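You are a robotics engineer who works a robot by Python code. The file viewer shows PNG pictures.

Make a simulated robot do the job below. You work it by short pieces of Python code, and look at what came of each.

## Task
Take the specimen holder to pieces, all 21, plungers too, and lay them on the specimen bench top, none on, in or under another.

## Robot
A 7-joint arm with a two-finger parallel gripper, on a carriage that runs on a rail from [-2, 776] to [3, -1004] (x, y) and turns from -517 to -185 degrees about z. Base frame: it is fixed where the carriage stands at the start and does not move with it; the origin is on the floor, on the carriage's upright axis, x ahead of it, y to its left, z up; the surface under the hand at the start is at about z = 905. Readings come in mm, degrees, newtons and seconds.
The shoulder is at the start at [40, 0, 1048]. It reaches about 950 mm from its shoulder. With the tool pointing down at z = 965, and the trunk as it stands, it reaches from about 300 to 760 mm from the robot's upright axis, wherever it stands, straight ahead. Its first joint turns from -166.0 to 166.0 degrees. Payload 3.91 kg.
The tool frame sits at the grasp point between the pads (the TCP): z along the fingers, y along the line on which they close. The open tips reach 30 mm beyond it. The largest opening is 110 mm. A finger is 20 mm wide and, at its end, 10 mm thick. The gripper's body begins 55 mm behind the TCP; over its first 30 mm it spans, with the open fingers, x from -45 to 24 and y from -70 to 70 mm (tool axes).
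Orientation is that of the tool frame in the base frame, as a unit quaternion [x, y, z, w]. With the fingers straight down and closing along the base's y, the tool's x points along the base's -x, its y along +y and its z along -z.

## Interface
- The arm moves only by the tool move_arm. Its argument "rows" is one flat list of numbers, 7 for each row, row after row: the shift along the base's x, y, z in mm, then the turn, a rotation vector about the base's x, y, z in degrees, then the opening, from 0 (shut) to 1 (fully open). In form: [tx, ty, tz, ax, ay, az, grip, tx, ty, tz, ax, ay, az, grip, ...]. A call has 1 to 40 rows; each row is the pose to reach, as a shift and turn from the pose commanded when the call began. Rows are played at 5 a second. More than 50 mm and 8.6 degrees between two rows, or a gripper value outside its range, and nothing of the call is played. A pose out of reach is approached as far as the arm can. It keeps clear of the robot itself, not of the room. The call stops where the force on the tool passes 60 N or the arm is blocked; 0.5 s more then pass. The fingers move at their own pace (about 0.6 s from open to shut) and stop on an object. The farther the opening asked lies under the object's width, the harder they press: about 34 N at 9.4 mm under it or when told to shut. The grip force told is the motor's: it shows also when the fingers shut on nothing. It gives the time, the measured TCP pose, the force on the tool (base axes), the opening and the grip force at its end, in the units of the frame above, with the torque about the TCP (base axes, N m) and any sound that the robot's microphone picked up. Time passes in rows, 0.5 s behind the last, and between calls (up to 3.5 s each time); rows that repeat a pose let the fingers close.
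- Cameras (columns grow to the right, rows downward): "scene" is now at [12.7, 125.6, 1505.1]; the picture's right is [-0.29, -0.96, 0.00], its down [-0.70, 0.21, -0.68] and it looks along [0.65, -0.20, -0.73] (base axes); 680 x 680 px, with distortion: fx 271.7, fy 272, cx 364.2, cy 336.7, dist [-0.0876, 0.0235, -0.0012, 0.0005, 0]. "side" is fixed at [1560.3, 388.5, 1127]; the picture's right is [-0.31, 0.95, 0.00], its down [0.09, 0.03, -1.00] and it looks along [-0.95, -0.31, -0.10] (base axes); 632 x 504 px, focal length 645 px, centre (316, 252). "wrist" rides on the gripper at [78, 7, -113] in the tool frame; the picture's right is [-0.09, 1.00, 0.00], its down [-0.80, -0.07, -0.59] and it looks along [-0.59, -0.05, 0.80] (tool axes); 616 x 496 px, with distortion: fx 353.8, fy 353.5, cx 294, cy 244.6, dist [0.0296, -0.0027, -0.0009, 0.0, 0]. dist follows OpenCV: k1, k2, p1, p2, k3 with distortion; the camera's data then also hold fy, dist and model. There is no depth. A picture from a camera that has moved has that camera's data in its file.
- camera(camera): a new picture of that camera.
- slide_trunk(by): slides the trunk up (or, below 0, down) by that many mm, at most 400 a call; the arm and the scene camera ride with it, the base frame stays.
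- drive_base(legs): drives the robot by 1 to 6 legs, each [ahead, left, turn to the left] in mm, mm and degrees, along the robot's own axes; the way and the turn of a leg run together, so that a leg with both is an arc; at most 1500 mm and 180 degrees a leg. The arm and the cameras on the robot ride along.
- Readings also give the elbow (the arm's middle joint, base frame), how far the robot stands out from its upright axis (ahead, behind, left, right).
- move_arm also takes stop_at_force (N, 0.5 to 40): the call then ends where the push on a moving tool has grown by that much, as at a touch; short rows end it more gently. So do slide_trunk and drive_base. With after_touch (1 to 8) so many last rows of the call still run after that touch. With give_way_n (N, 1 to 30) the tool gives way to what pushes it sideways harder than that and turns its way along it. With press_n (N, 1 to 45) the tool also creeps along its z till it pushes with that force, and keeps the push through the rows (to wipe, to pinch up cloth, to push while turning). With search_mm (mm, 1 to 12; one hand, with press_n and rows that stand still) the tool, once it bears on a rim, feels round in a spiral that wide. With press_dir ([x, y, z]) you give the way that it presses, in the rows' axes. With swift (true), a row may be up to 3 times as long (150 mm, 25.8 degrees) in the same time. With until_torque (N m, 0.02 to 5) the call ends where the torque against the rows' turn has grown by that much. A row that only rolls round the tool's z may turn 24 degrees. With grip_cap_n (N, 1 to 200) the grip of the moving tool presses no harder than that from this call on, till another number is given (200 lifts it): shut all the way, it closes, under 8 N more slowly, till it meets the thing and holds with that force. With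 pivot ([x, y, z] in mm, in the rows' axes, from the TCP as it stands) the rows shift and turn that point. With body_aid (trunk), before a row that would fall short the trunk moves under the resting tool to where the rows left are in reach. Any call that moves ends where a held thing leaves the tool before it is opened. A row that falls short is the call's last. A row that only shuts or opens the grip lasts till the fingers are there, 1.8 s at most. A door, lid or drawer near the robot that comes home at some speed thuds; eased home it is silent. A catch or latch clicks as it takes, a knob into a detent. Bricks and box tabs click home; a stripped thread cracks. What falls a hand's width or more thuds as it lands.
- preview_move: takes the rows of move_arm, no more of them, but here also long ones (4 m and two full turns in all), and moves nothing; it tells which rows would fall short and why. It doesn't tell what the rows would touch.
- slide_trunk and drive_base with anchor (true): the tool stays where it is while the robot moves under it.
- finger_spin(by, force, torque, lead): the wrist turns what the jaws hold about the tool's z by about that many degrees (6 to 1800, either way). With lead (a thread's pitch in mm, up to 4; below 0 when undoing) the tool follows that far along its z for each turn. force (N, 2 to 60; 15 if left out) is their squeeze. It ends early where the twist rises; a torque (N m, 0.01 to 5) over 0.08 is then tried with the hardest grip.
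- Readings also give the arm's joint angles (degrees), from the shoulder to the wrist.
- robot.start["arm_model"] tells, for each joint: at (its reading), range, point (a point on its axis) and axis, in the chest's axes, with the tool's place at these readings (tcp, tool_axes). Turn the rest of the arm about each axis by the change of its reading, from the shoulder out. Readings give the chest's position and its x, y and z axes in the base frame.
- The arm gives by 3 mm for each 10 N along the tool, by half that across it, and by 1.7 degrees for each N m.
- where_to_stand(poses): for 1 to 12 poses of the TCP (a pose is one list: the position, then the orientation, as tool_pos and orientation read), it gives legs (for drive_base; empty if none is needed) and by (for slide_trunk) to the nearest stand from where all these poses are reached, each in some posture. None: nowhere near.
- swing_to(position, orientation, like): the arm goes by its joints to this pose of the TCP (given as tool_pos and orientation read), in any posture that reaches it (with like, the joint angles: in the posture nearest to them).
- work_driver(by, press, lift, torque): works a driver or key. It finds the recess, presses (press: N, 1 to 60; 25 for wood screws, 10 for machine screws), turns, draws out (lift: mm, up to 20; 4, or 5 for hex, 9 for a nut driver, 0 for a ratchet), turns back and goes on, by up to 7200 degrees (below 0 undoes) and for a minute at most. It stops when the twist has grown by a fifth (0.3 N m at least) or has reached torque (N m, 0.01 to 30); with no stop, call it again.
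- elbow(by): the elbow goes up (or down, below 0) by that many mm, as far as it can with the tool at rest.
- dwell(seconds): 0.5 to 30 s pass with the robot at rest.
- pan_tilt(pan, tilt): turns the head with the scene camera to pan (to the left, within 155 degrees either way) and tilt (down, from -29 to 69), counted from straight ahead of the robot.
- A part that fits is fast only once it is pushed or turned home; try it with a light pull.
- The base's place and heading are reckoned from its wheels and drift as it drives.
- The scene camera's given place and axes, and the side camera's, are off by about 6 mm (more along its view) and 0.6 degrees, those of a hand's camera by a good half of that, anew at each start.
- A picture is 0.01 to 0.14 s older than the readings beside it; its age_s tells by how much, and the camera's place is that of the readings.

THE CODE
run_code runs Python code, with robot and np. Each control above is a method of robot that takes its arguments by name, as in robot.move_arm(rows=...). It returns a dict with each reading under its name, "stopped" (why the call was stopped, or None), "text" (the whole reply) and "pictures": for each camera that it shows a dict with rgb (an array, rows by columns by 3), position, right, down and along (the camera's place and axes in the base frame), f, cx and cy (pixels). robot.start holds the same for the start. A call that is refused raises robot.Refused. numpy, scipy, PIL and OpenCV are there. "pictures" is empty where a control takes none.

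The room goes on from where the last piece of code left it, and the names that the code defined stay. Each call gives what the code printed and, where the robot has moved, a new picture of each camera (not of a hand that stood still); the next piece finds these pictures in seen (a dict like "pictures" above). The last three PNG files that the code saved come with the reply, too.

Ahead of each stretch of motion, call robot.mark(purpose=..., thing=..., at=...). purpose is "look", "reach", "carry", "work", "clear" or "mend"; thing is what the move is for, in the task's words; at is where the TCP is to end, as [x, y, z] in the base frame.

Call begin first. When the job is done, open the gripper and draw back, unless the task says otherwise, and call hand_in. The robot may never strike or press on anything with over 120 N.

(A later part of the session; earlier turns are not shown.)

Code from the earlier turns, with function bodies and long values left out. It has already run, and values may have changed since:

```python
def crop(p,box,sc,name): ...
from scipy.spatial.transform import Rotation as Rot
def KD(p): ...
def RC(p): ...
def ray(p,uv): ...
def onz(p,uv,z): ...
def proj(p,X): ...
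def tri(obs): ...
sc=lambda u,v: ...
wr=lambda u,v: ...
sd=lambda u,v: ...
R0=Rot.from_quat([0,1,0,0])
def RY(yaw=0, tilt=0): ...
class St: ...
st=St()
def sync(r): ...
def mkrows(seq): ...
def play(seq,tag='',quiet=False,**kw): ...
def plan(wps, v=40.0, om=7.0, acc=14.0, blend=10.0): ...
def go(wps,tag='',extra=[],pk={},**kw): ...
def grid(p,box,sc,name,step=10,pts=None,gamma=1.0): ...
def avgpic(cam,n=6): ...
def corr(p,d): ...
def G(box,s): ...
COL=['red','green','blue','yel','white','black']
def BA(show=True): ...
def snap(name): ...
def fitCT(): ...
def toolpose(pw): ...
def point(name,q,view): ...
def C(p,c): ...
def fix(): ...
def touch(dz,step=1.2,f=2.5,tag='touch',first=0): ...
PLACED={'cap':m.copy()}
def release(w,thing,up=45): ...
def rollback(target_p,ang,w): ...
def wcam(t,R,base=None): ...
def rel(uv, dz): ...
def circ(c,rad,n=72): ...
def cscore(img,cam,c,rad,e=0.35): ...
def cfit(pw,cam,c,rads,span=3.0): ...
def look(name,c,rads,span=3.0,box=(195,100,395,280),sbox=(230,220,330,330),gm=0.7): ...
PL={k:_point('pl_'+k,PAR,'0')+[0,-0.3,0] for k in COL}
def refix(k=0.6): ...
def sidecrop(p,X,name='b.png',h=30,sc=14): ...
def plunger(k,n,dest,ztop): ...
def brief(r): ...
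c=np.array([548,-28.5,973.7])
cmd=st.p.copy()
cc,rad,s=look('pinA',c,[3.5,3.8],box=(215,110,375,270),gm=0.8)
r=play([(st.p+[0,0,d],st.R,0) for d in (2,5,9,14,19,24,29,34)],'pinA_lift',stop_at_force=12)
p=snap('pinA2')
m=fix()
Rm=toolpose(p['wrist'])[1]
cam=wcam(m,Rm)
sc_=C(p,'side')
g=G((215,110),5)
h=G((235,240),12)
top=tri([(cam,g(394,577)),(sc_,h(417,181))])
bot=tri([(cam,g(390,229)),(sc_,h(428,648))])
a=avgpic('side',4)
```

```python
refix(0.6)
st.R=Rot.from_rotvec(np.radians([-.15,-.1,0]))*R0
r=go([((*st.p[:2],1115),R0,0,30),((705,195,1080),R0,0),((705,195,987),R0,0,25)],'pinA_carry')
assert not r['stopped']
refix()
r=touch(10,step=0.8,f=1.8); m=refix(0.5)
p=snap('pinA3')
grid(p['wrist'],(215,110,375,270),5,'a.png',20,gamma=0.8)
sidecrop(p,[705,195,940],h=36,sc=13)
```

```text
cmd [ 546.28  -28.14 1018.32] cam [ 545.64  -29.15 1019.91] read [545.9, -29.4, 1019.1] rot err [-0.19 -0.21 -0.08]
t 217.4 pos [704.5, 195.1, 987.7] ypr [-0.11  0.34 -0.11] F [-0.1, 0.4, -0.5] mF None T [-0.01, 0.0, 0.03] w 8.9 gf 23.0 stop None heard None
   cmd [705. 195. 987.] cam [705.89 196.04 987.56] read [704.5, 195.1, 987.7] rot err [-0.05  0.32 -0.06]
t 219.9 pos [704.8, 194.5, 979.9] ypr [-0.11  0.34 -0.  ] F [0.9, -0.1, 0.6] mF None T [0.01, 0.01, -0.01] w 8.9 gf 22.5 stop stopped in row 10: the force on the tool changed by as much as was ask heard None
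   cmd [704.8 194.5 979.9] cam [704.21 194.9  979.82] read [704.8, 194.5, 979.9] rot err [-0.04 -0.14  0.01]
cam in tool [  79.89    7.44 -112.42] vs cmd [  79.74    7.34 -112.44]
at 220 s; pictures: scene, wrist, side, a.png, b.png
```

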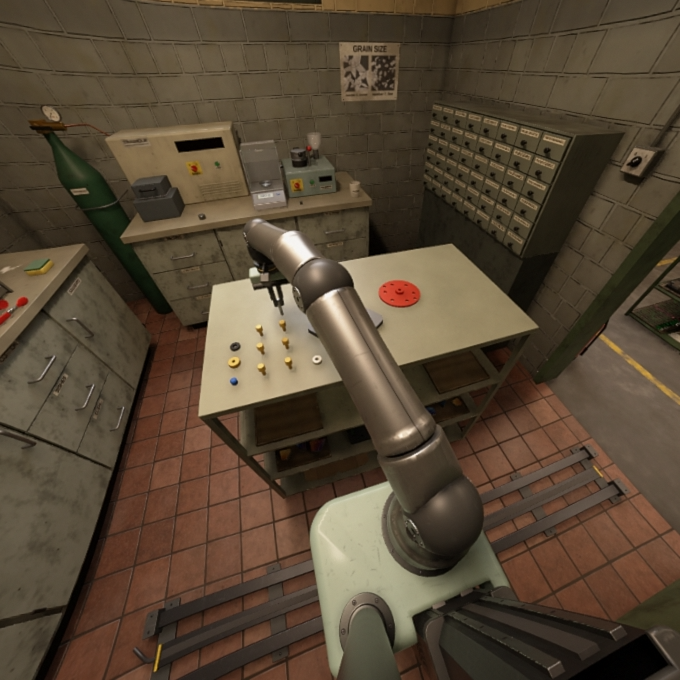

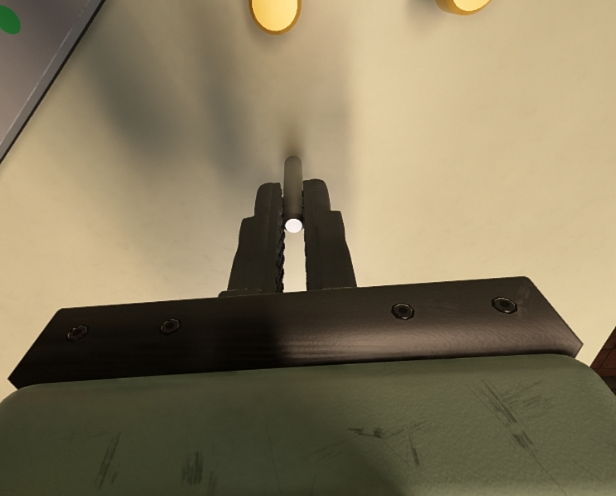

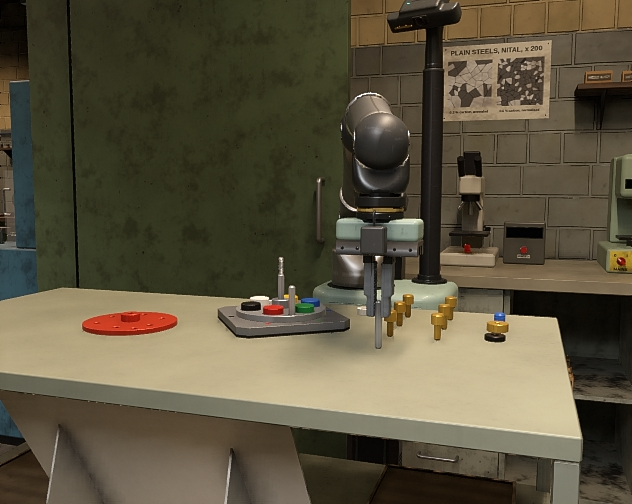

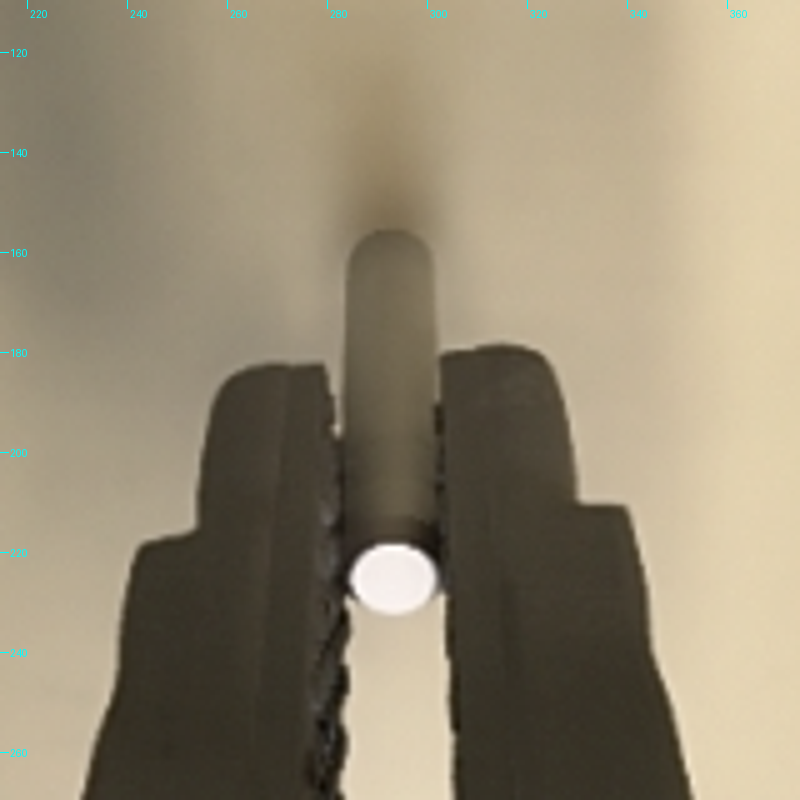

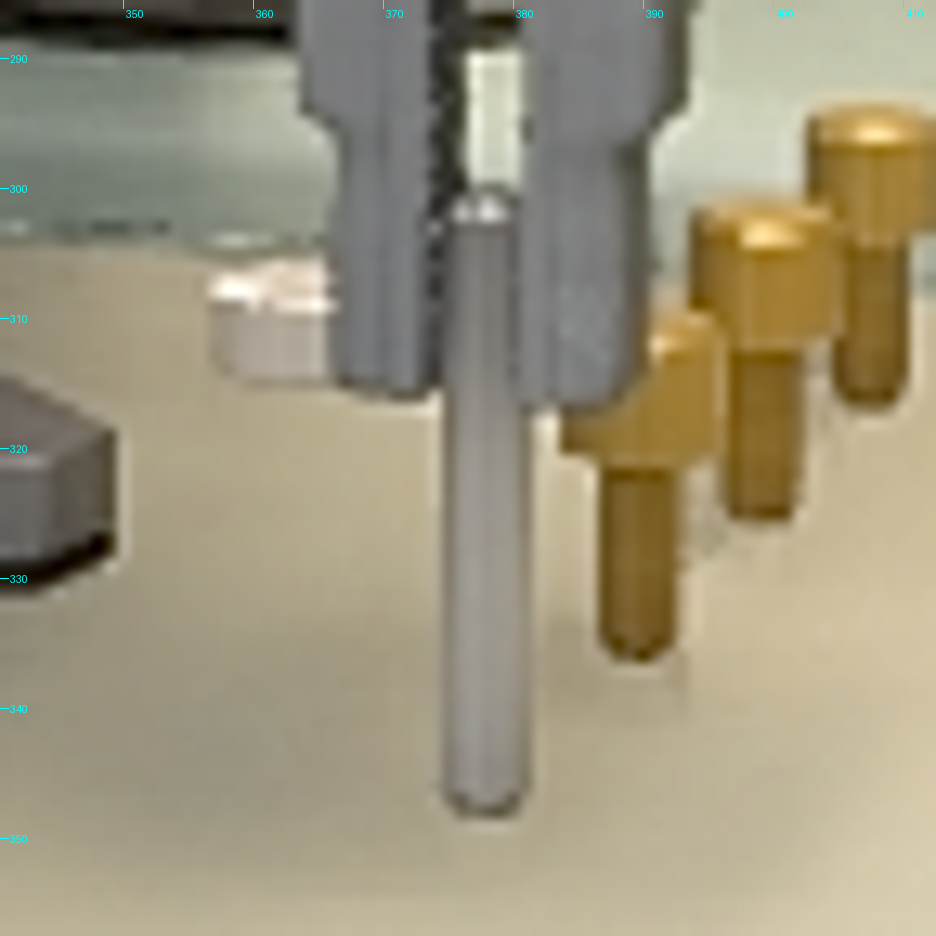

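```python
PLACED['pinA']=m.copy()
r=release(26,'guide pin 1'); brief(r)
p=snap('pinA4')
grid(p['wrist'],(215,110,375,270),5,'a.png',20,gamma=0.8)
sidecrop(p,[705,195,940],h=36,sc=13)
```

```text
t 220.2 pos [704.8, 194.4, 979.9] ypr [-0.11  0.34 -0.  ] F [0.2, 0.6, -0.4] mF [0.08, 0.13, 0.48] T [-0.02, -0.02, -0.04] w 25.7 gf 0.1 stop None heard None
cam in tool [  79.89    7.44 -112.32] vs cmd [  79.74    7.24 -112.34]
at 220 s; pictures: scene, wrist, side, a.png, b.png
```

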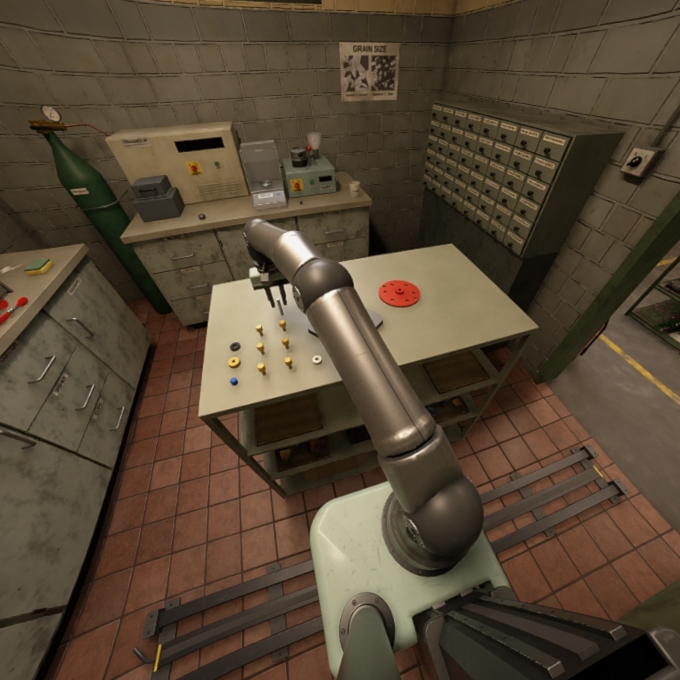

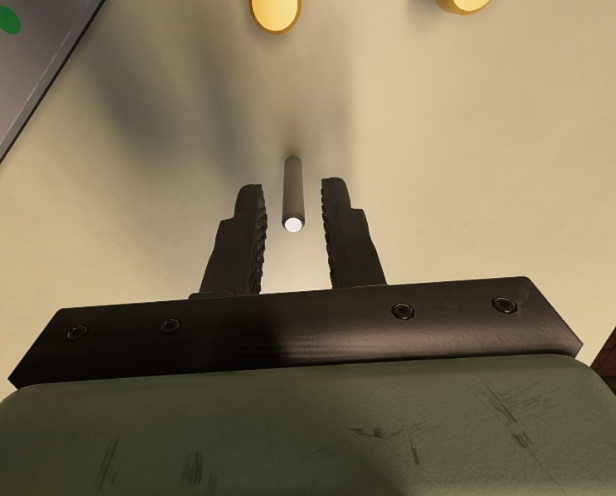

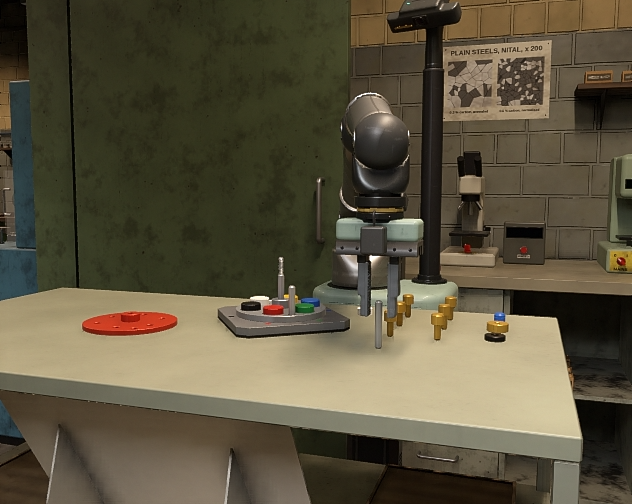

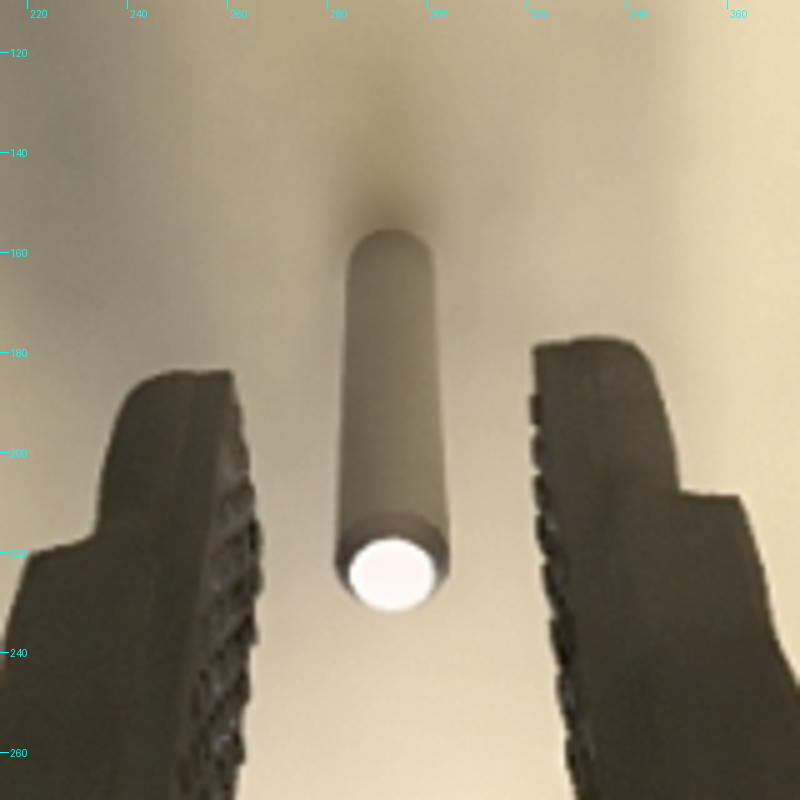

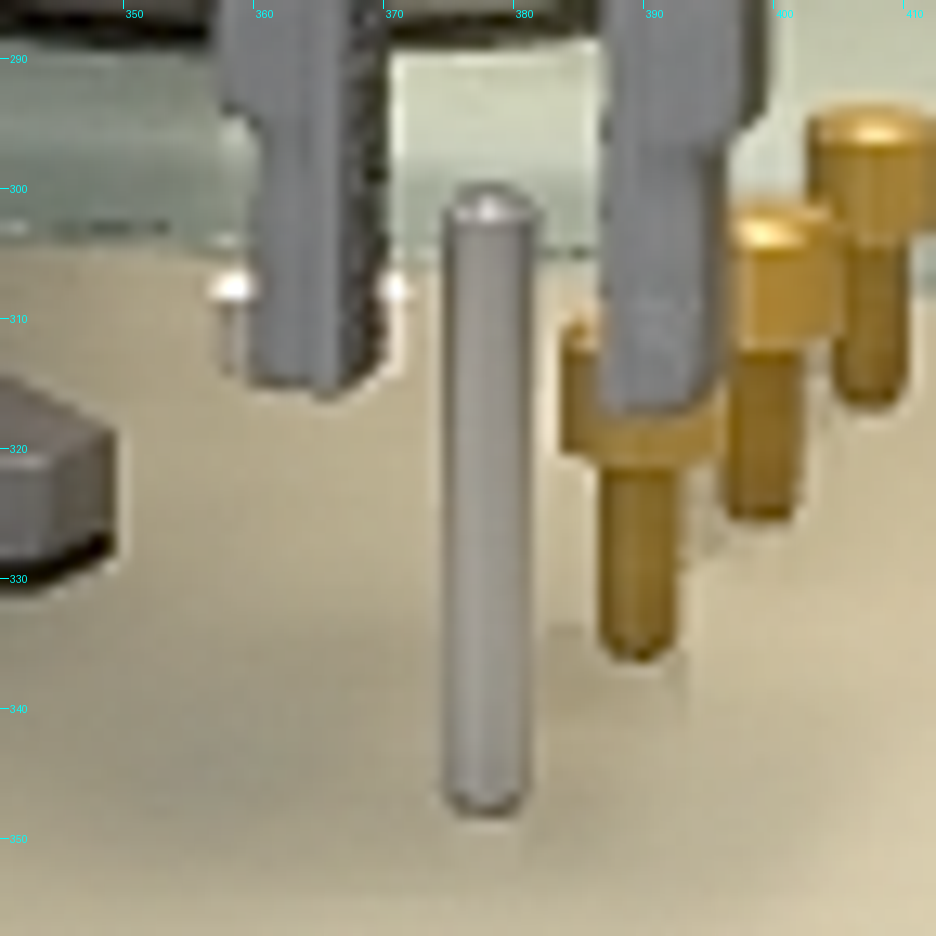

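```python
c=np.array([643,45.5,973.7])
robot.mark(purpose='reach',thing='guide pin 2',at=[c[0],c[1],985])
r=go([((*st.p[:2],1045),R0,26,25),((c[0],c[1],1055),R0,24),((c[0],c[1],1010),R0,24,20)],'to_pinB')
cmd=st.p.copy()
cc,rad,s=look('pinB',c,[3.4,3.6],box=(215,110,375,270),gm=0.8)
assert np.linalg.norm(cc-c)<3.5 and abs(rad-3.45)<.4 and s>5
st.p=cmd+0.7*(st.p-cmd)
r=go([((cc[0],cc[1],984),R0,20)],'pinB_grip',extra=[0,0])
assert 7<r['width']<11
mg=refix(0.5)
robot.mark(purpose='carry',thing='guide pin 2 to the bench top',at=[705,125,980])
r=play([(st.p+[0,0,d],st.R,0) for d in (2,5,9,14,19,24,29,34)],'pinB_lift',stop_at_force=12)
fix()
p=snap('pinB2')
grid(p['wrist'],(215,110,375,270),5,'c.png',20,gamma=0.8)
grid(p['side'],(250,245,330,325),12,'b.png',10,gamma=0.7)
```

```text
t 223.0 pos [643.2, 46.6, 1010.5] ypr [ 0.   -0.34 -0.23] F [-0.2, -0.6, 0.0] mF None T [-0.02, 0.03, -0.01] w 25.7 gf 0.0 stop None heard None
   cmd [ 643.    45.5 1010. ] cam [ 643.14   47.25 1010.93] read [643.2, 46.6, 1010.5] rot err [-0.05 -0.31 -0.05]
cam in tool [  79.02    7.35 -113.21] vs cmd [  79.67    7.48 -112.48]
   found [644.14  46.   973.7 ] expected [643.   45.5 973.7] r 3.48 score 10.66
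t 225.2 pos [644.8, 46.1, 982.9] ypr [-0.   -0.46  0.11] F [0.8, 0.4, -1.1] mF [0.1, -0.21, -0.04] T [-0.03, 0.05, -0.01] w 8.7 gf 20.1 stop None heard None
   cmd [644.14  46.   984.  ] cam [643.98  46.28 983.45] read [644.8, 46.1, 982.9] rot err [ 0.05 -0.33 -0.1 ]
t 227.2 pos [645.7, 46.2, 1016.3] ypr [-0.   -0.46  0.11] F [0.3, -0.7, 0.0] mF None T [0.02, 0.0, -0.03] w 8.7 gf 20.6 stop None heard None
   cmd [ 644.26   46.09 1017.59] cam [ 645.43   45.34 1018.9 ] read [645.7, 46.2, 1016.3] rot err [ 0.1  -0.52 -0.13]
cam in tool [  79.38    6.33 -115.23] vs cmd [  78.86    6.21 -113.31]
at 227 s; pictures: scene, wrist, side, a.png, c.png, b.png
```

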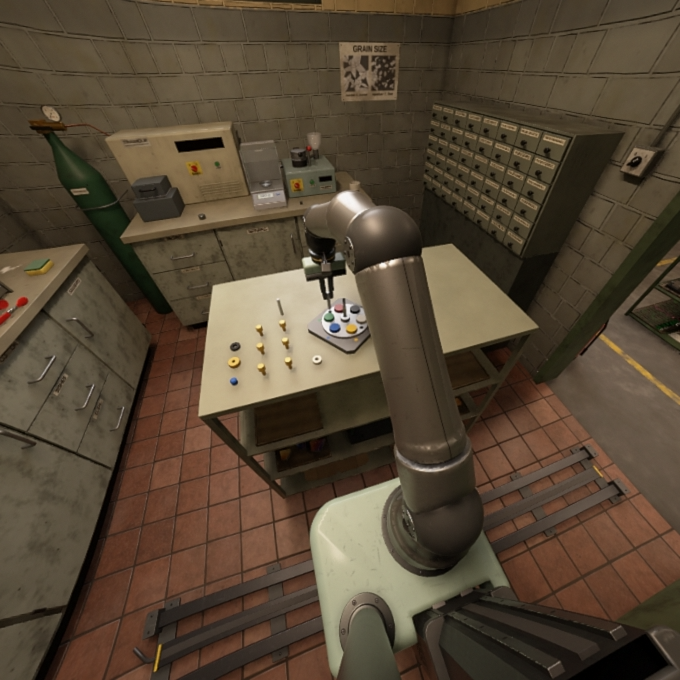

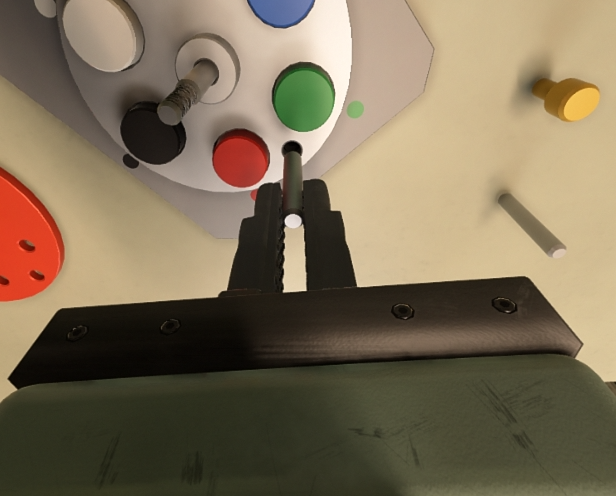

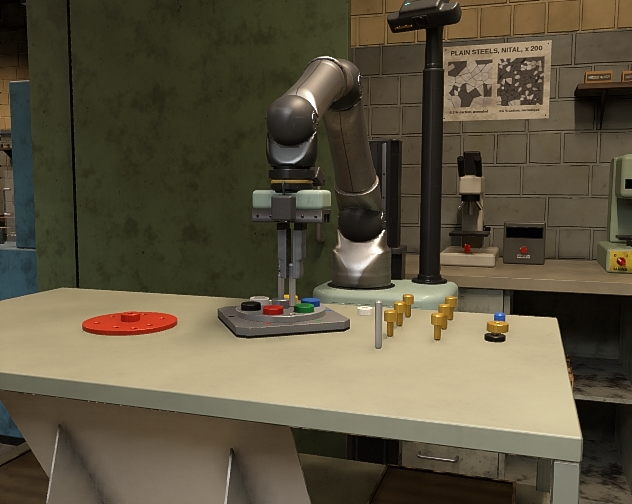

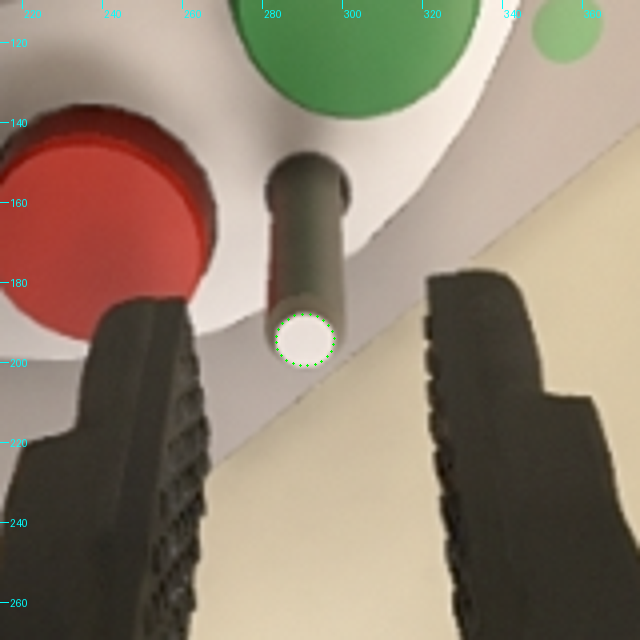

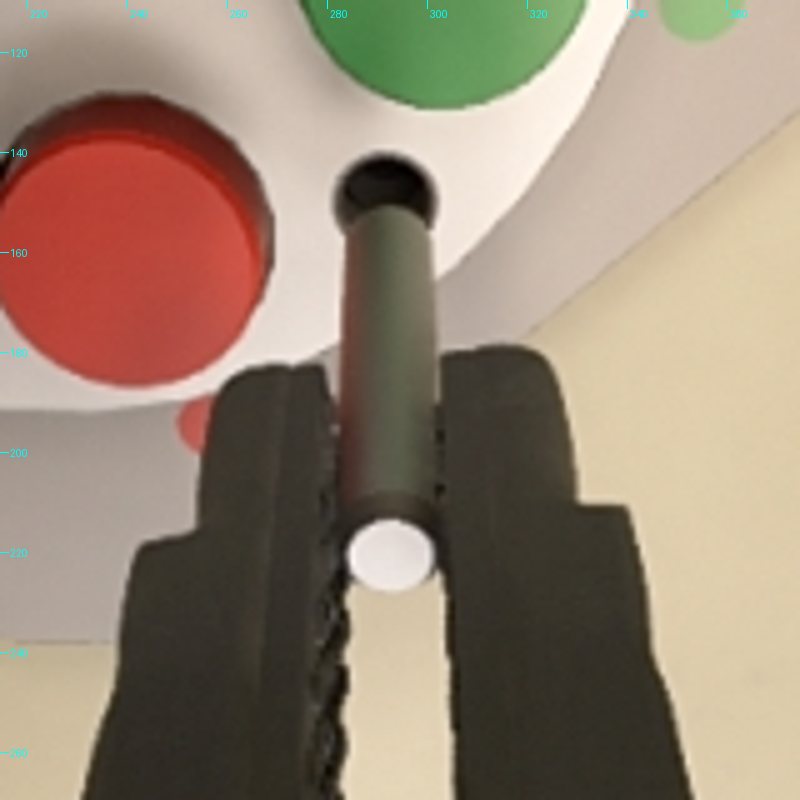

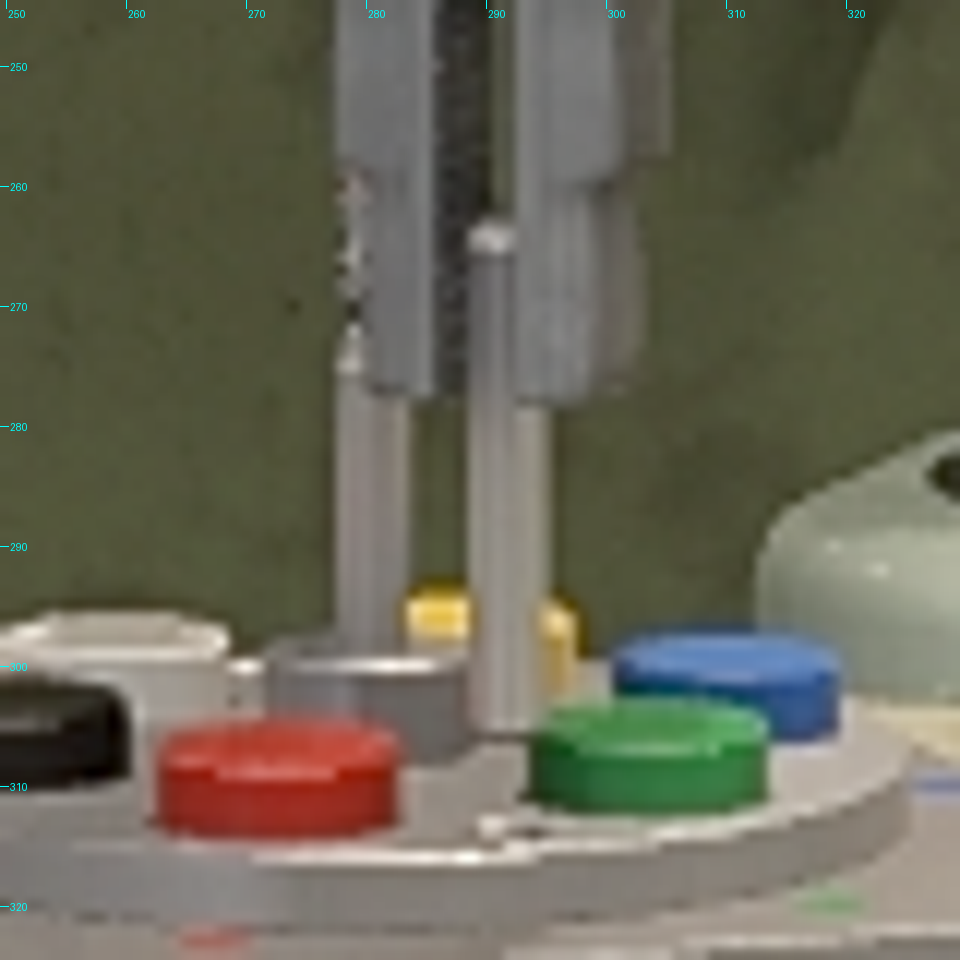

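```python
refix(0.6)
r=go([((*st.p[:2],1045),R0,0,25),((705,125,1035),R0,0),((705,125,983),R0,0,22)],'pinB_carry')
assert not r['stopped']
refix()
r=touch(10,step=0.8,f=1.8); m=refix(0.5)
assert r['stopped'] and abs(m[2]-979)<2.5
PLACED['pinB']=m.copy()
r=release(30,'guide pin 2'); brief(r)
p=snap('pinB3')
grid(p['wrist'],(215,110,375,270),5,'a.png',20,gamma=0.8)
grid(p['side'],(225,260,405,355),6,'b.png',10,gamma=0.7)
sc_=C(p,'side')
for k in COL:
    c=PL[k]; d=(sc_['position'][:2]-c[:2]); d/=np.linalg.norm(d)
    print(k,[proj(sc_,[*(c[:2]+16*d),z])[0].round(1) for z in (930,941)])
```

```text
cmd [ 644.26   46.09 1017.59] cam [ 645.43   45.34 1018.9 ] read [645.7, 46.2, 1016.3] rot err [ 0.1  -0.52 -0.13]
t 229.4 pos [704.9, 125.7, 982.3] ypr [-0.   -0.46  0.11] F [0.0, 0.1, -0.1] mF None T [-0.02, 0.02, -0.02] w 8.7 gf 20.4 stop None heard None
   cmd [705. 125. 983.] cam [705.24 126.7  982.79] read [704.9, 125.7, 982.3] rot err [ 0.05 -0.36 -0.01]
t 231.3 pos [704.4, 127.1, 979.7] ypr [-0.   -0.46  0.11] F [0.4, -0.4, -0.4] mF None T [-0.02, -0.04, 0.0] w 8.7 gf 20.3 stop stopped in row 7: the force on the tool changed by as much as was aske heard None
   cmd [704.4 127.1 979.7] cam [704.41 126.02 980.6 ] read [704.4, 127.1, 979.7] rot err [ 0.09  0.   -0.14]
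t 231.8 pos [704.4, 127.1, 979.7] ypr [-0.   -0.46  0.11] F [-0.2, -0.1, -0.4] mF [0.27, 0.24, -0.53] T [0.02, -0.01, 0.02] w 29.7 gf 0.1 stop None heard None
cam in tool [  78.99    5.93 -113.62] vs cmd [  79.     6.2 -113.4]
red [array([272.7, 314.7]), array([272.7, 307.6])]
green [array([303. , 312.7]), array([303. , 305.7])]
blue [array([309.1, 306.9]), array([309.1, 300.2])]
yel [array([287.2, 303.3]), array([287.2, 296.8])]
white [array([258.8, 304.9]), array([258.8, 298.3])]
black [array([250.5, 310.5]), array([250.5, 303.6])]
at 232 s; pictures: scene, wrist, side, a.png, b.png
```

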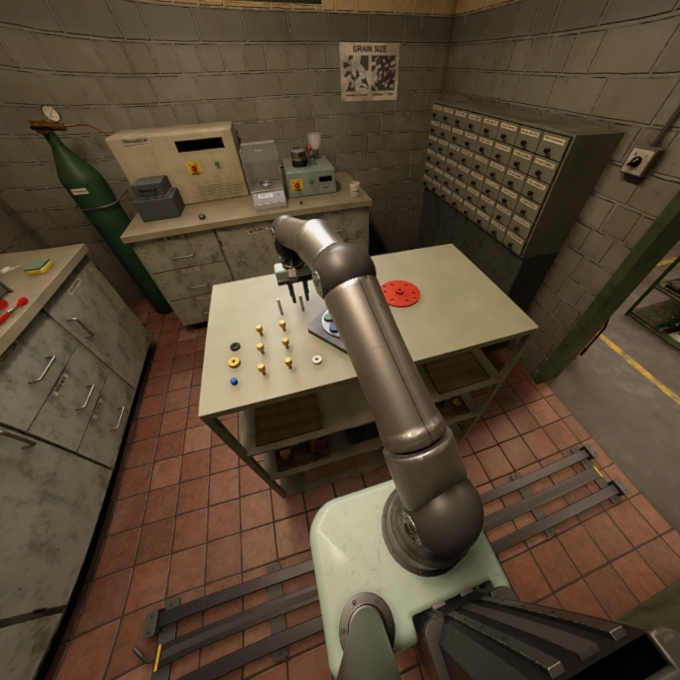

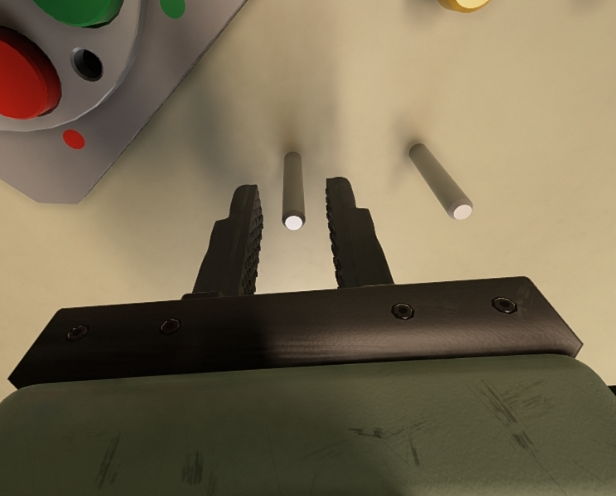

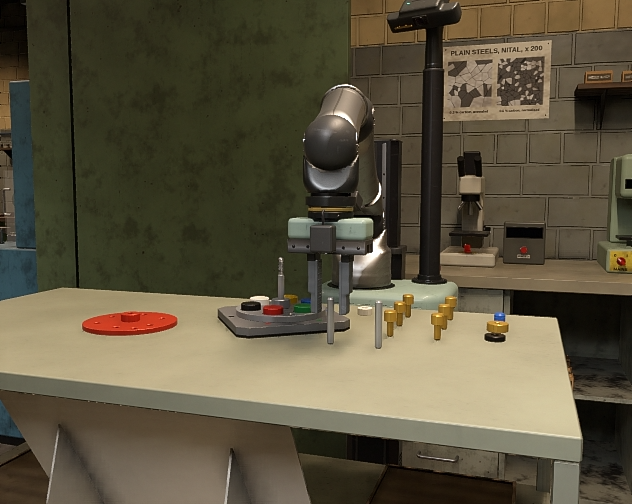

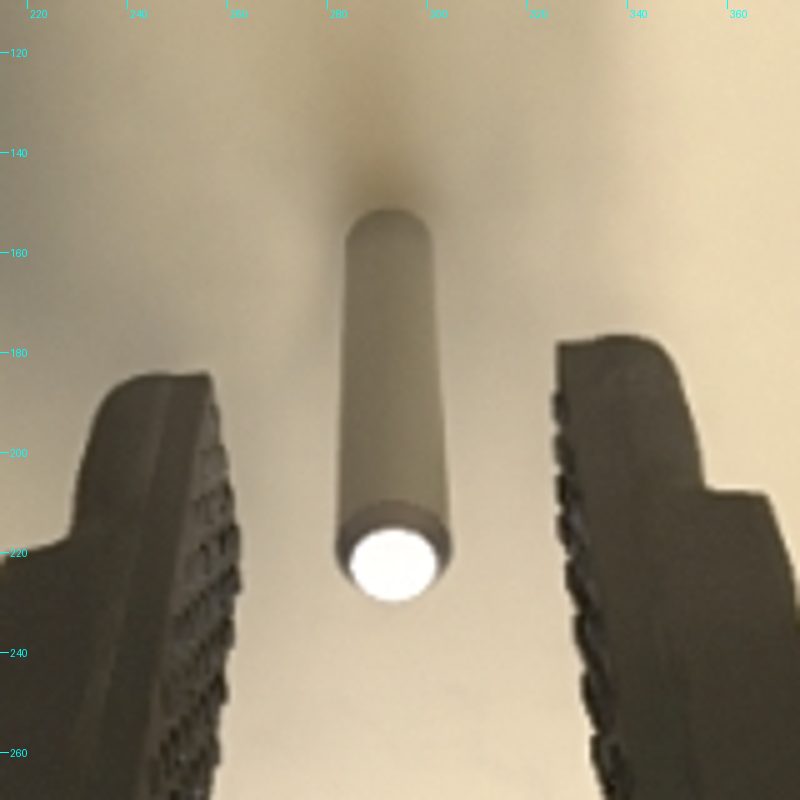

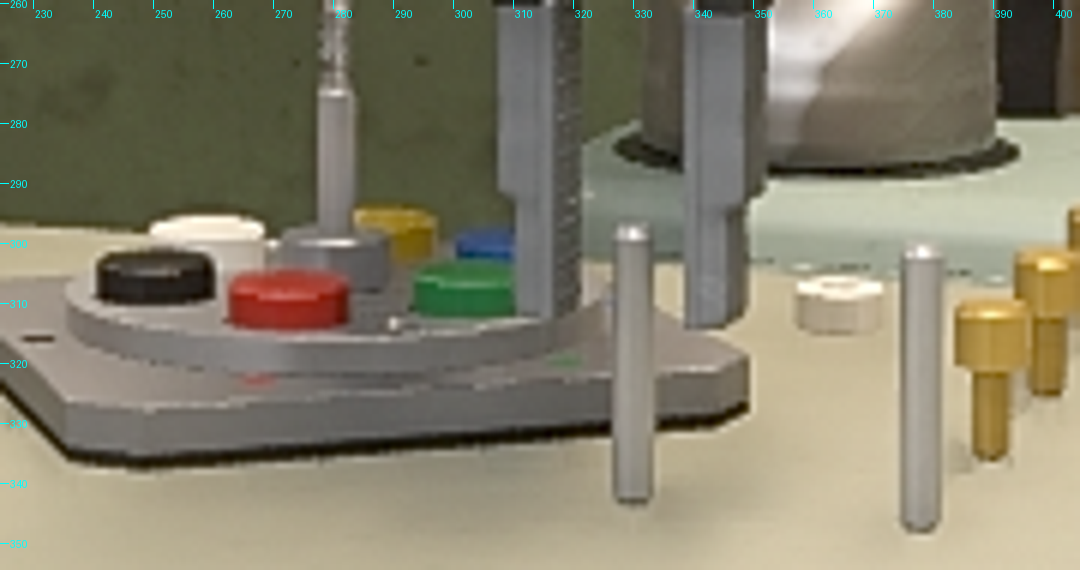

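```python
SP={k:np.array([PL[k][0]-.4,PL[k][1]-.2,940.3]) for k in COL}
def to_spec(k,zup,zover):
    global cmd
    c=SP[k]
    robot.mark(purpose='reach',thing=f'{NAME[k]} specimen',at=[c[0],c[1],962.5])
    r=go([((*st.p[:2],zup),R0,None,28),((c[0],c[1],zover),R0,40),((c[0],c[1],981),R0,40,20)],'to_spec')
    assert not r['stopped']
    cmd=st.p.copy()
    return look('sp'+k,c,[14.8,15.2],box=(195,100,395,280),gm=0.8)
NAME=dict(red='red',green='green',blue='blue',yel='yellow',white='white',black='black')
cc,rad,s=to_spec('green',1045,1058)
```

```text
t 234.5 pos [613.2, 53.9, 981.4] ypr [-0.11  0.34 -0.  ] F [0.5, 0.7, 0.0] mF None T [0.03, 0.02, -0.04] w 39.3 gf 0.0 stop None heard None
   cmd [613.77  54.77 981.  ] cam [612.46  53.74 981.35] read [613.2, 53.9, 981.4] rot err [ 0.12  0.39 -0.08]
cam in tool [  79.69    6.54 -112.72] vs cmd [  78.63    6.78 -113.23]
   found [614.6   55.45 940.3 ] expected [613.77  54.77 940.3 ] r 14.96 score 8.61
at 235 s; pictures: scene, wrist, side, a.png, b.png
```

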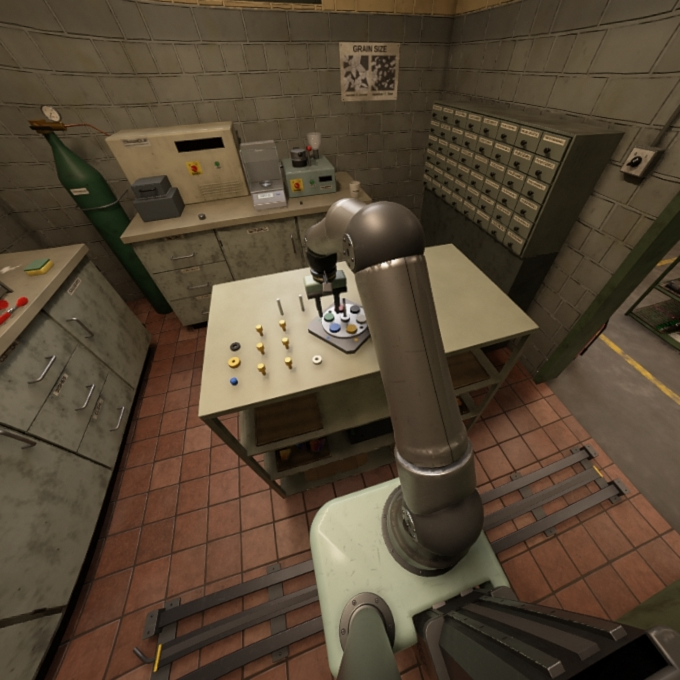

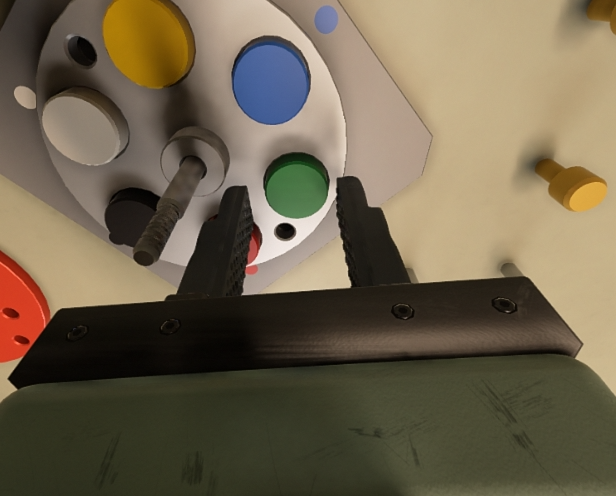

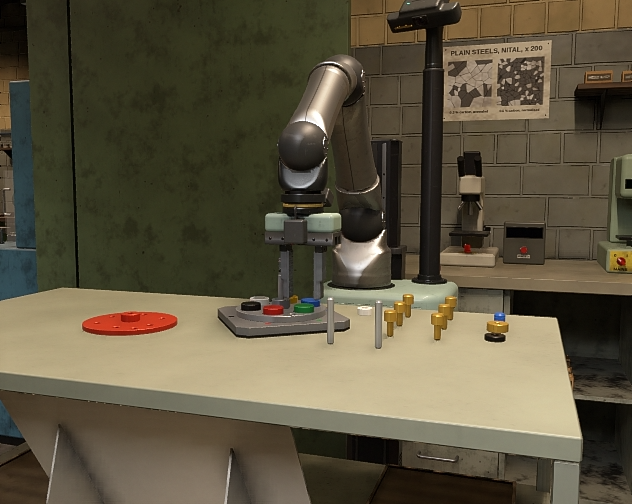

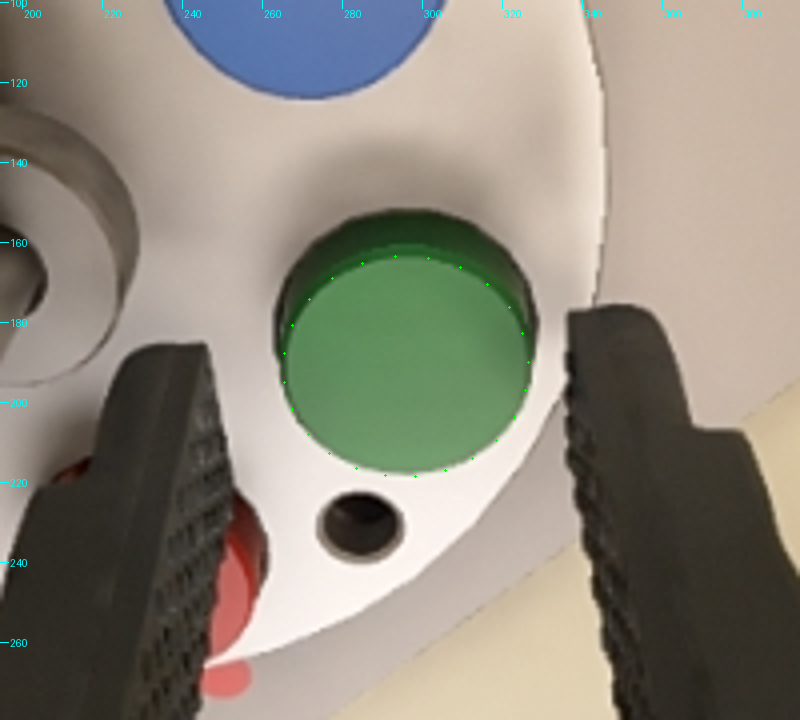

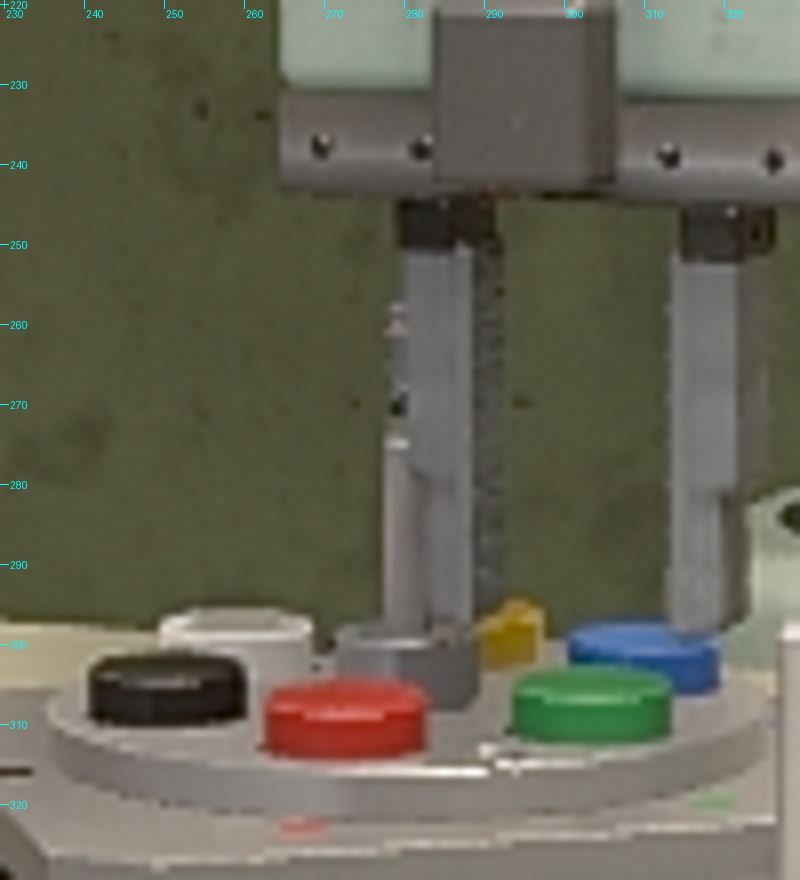

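```python
st.p=cmd+0.7*(st.p-cmd)
r=go([((cc[0]-.3,cc[1],974),R0,40),((cc[0]-.3,cc[1],962.8),R0,40)],'sp_down',pk=dict(blend=2,v=6),stop_at_force=6)
assert not r['stopped']
r=play([(st.p,R0,0)]*2,'sp_grip')
assert 29<r['width']<33
mg=refix(0.5)
robot.mark(purpose='carry',thing='green specimen to the bench top',at=[570,-235,947])
r=play([(st.p+[0,0,d],st.R,0) for d in (2,6,11,16,21,26)],'sp_lift',stop_at_force=8)
fix()
p=snap('spg2')
grid(p['wrist'],(195,100,395,280),4,'a.png',20,gamma=0.8)
grid(p['side'],(250,255,335,330),12,'b.png',10,gamma=0.7)
```

```text
t 235.7 pos [614.9, 54.8, 962.4] ypr [-0.11  0.34 -0.  ] F [0.6, 0.3, -0.5] mF None T [0.02, 0.01, 0.0] w 39.3 gf 0.1 stop None heard None
t 236.4 pos [614.9, 54.9, 962.3] ypr [-0.11  0.34 -0.  ] F [-0.1, 0.3, -0.2] mF [0.38, 0.09, -0.03] T [-0.01, 0.0, 0.0] w 30.6 gf 19.1 stop None heard None
   cmd [614.3   55.45 962.8 ] cam [615.    55.35 963.95] read [614.9, 54.9, 962.3] rot err [ 0.1   0.31 -0.13]
t 238.1 pos [615.5, 56.3, 988.3] ypr [-0.11  0.34  0.11] F [0.2, -1.2, -0.8] mF None T [-0.01, 0.03, 0.02] w 30.6 gf 19.2 stop None heard None
   cmd [614.62  55.28 988.96] cam [615.8   56.46 990.11] read [615.5, 56.3, 988.3] rot err [ 0.13  0.27 -0.09]
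cam in tool [  78.9     7.07 -114.41] vs cmd [  77.32    8.02 -114.24]
at 238 s; pictures: scene, wrist, side, a.png, b.png
```

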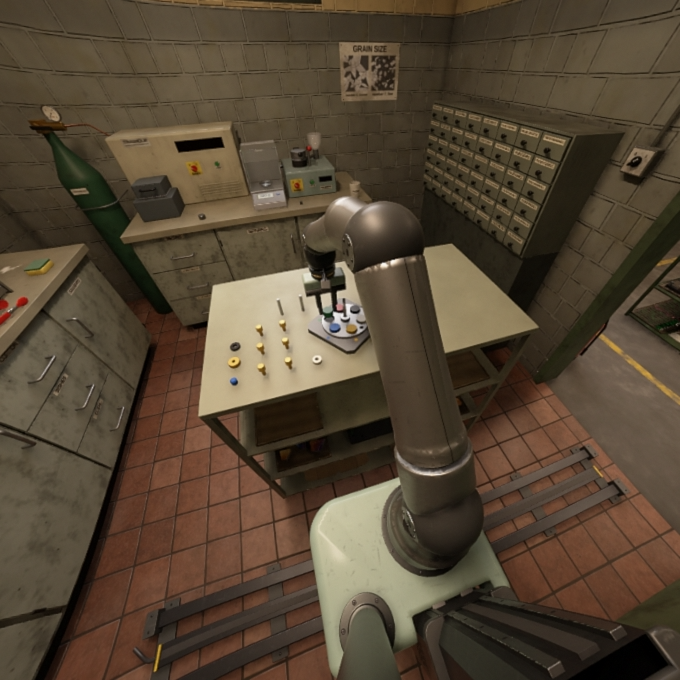

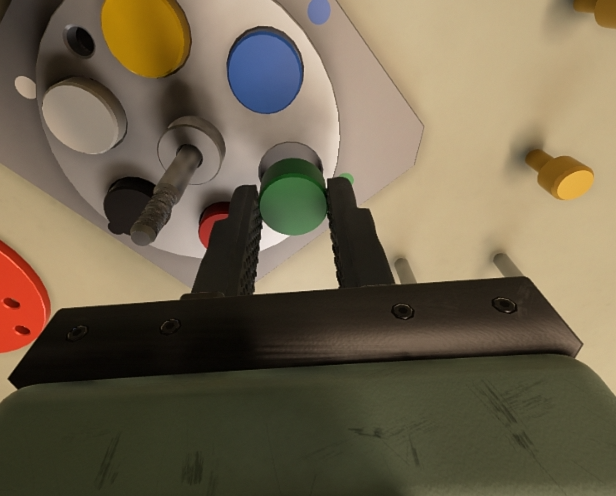

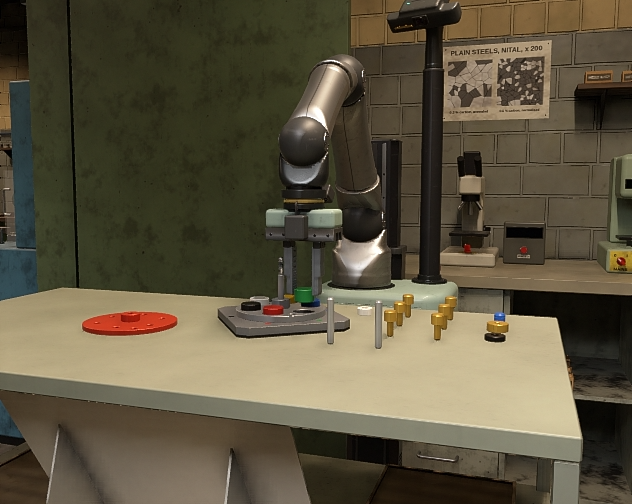

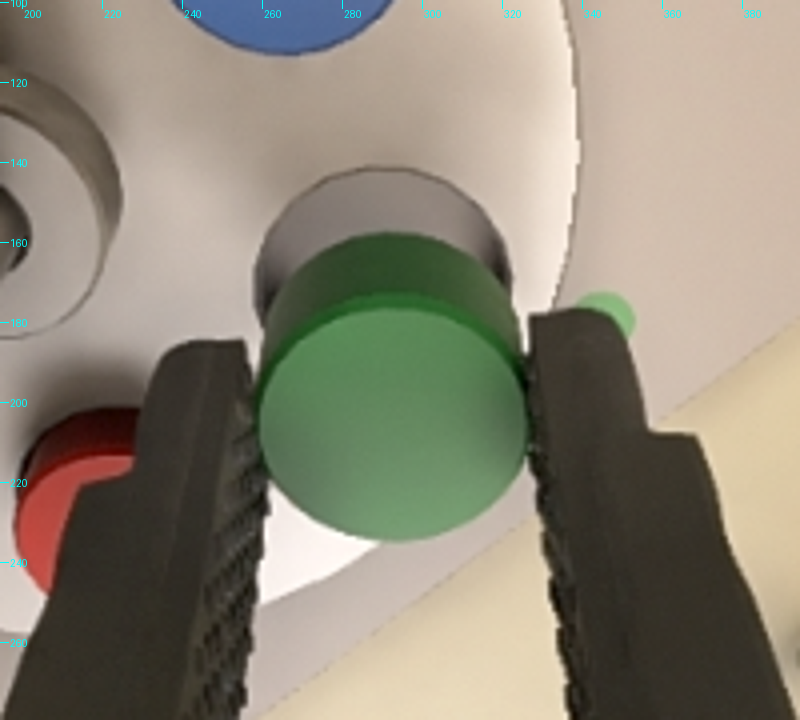

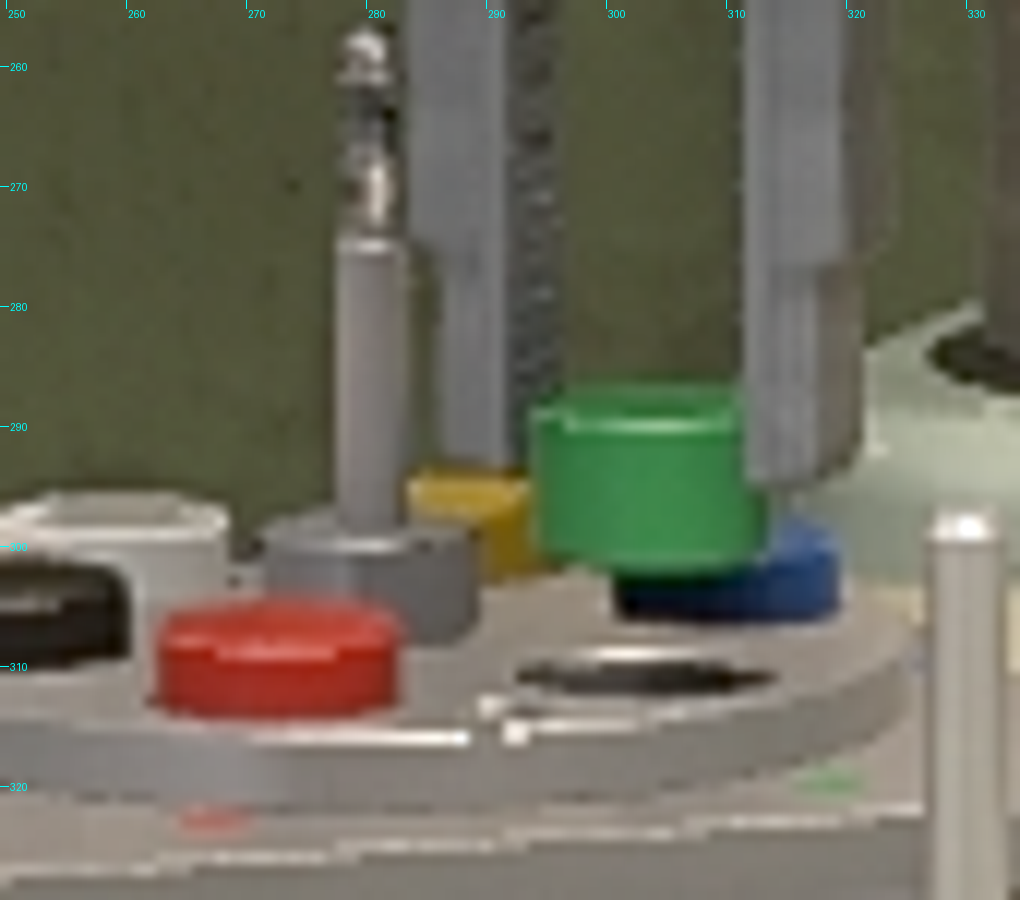

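```python
def set_spec(k,dest,zd):
    refix()
    r=touch(10,step=1.0,f=2.0); m=refix(0.5)
    assert r['stopped'] and abs(m[2]-zd)<2.8,(m,zd)
    PLACED['sp_'+k]=m.copy()
    r=release(44,f'{NAME[k]} specimen')
refix(0.6)
r=go([((*st.p[:2],1082),R0,0,28),((570,-235,1025),R0,0),((570,-235,951.5),R0,0,25)],'sp_carry')
assert not r['stopped']
set_spec('green',(570,-235),947.8)
```

```text
cmd [614.62  55.28 988.96] cam [615.8   56.46 990.11] read [615.5, 56.3, 988.3] rot err [ 0.13  0.27 -0.09]
t 241.8 pos [570.4, -237.2, 951.8] ypr [-0.11  0.46  0.11] F [0.0, 0.7, -1.2] mF None T [0.01, 0.0, 0.01] w 30.6 gf 19.5 stop None heard None
   cmd [ 570.  -235.   951.5] cam [ 569.74 -236.62  952.56] read [570.4, -237.2, 951.8] rot err [ 0.19  0.45 -0.09]
t 243.9 pos [570.8, -237.8, 945.9] ypr [-0.11  0.46  0.11] F [-0.7, -0.5, 0.4] mF None T [0.01, 0.02, -0.03] w 30.6 gf 19.7 stop stopped in row 8: the force on the tool changed by as much as was aske heard None
   cmd [ 570.8 -237.8  945.9] cam [ 568.71 -236.87  946.66] read [570.8, -237.8, 945.9] rot err [-0.03 -0.15 -0.01]
at 244 s; pictures: scene, wrist, side
```

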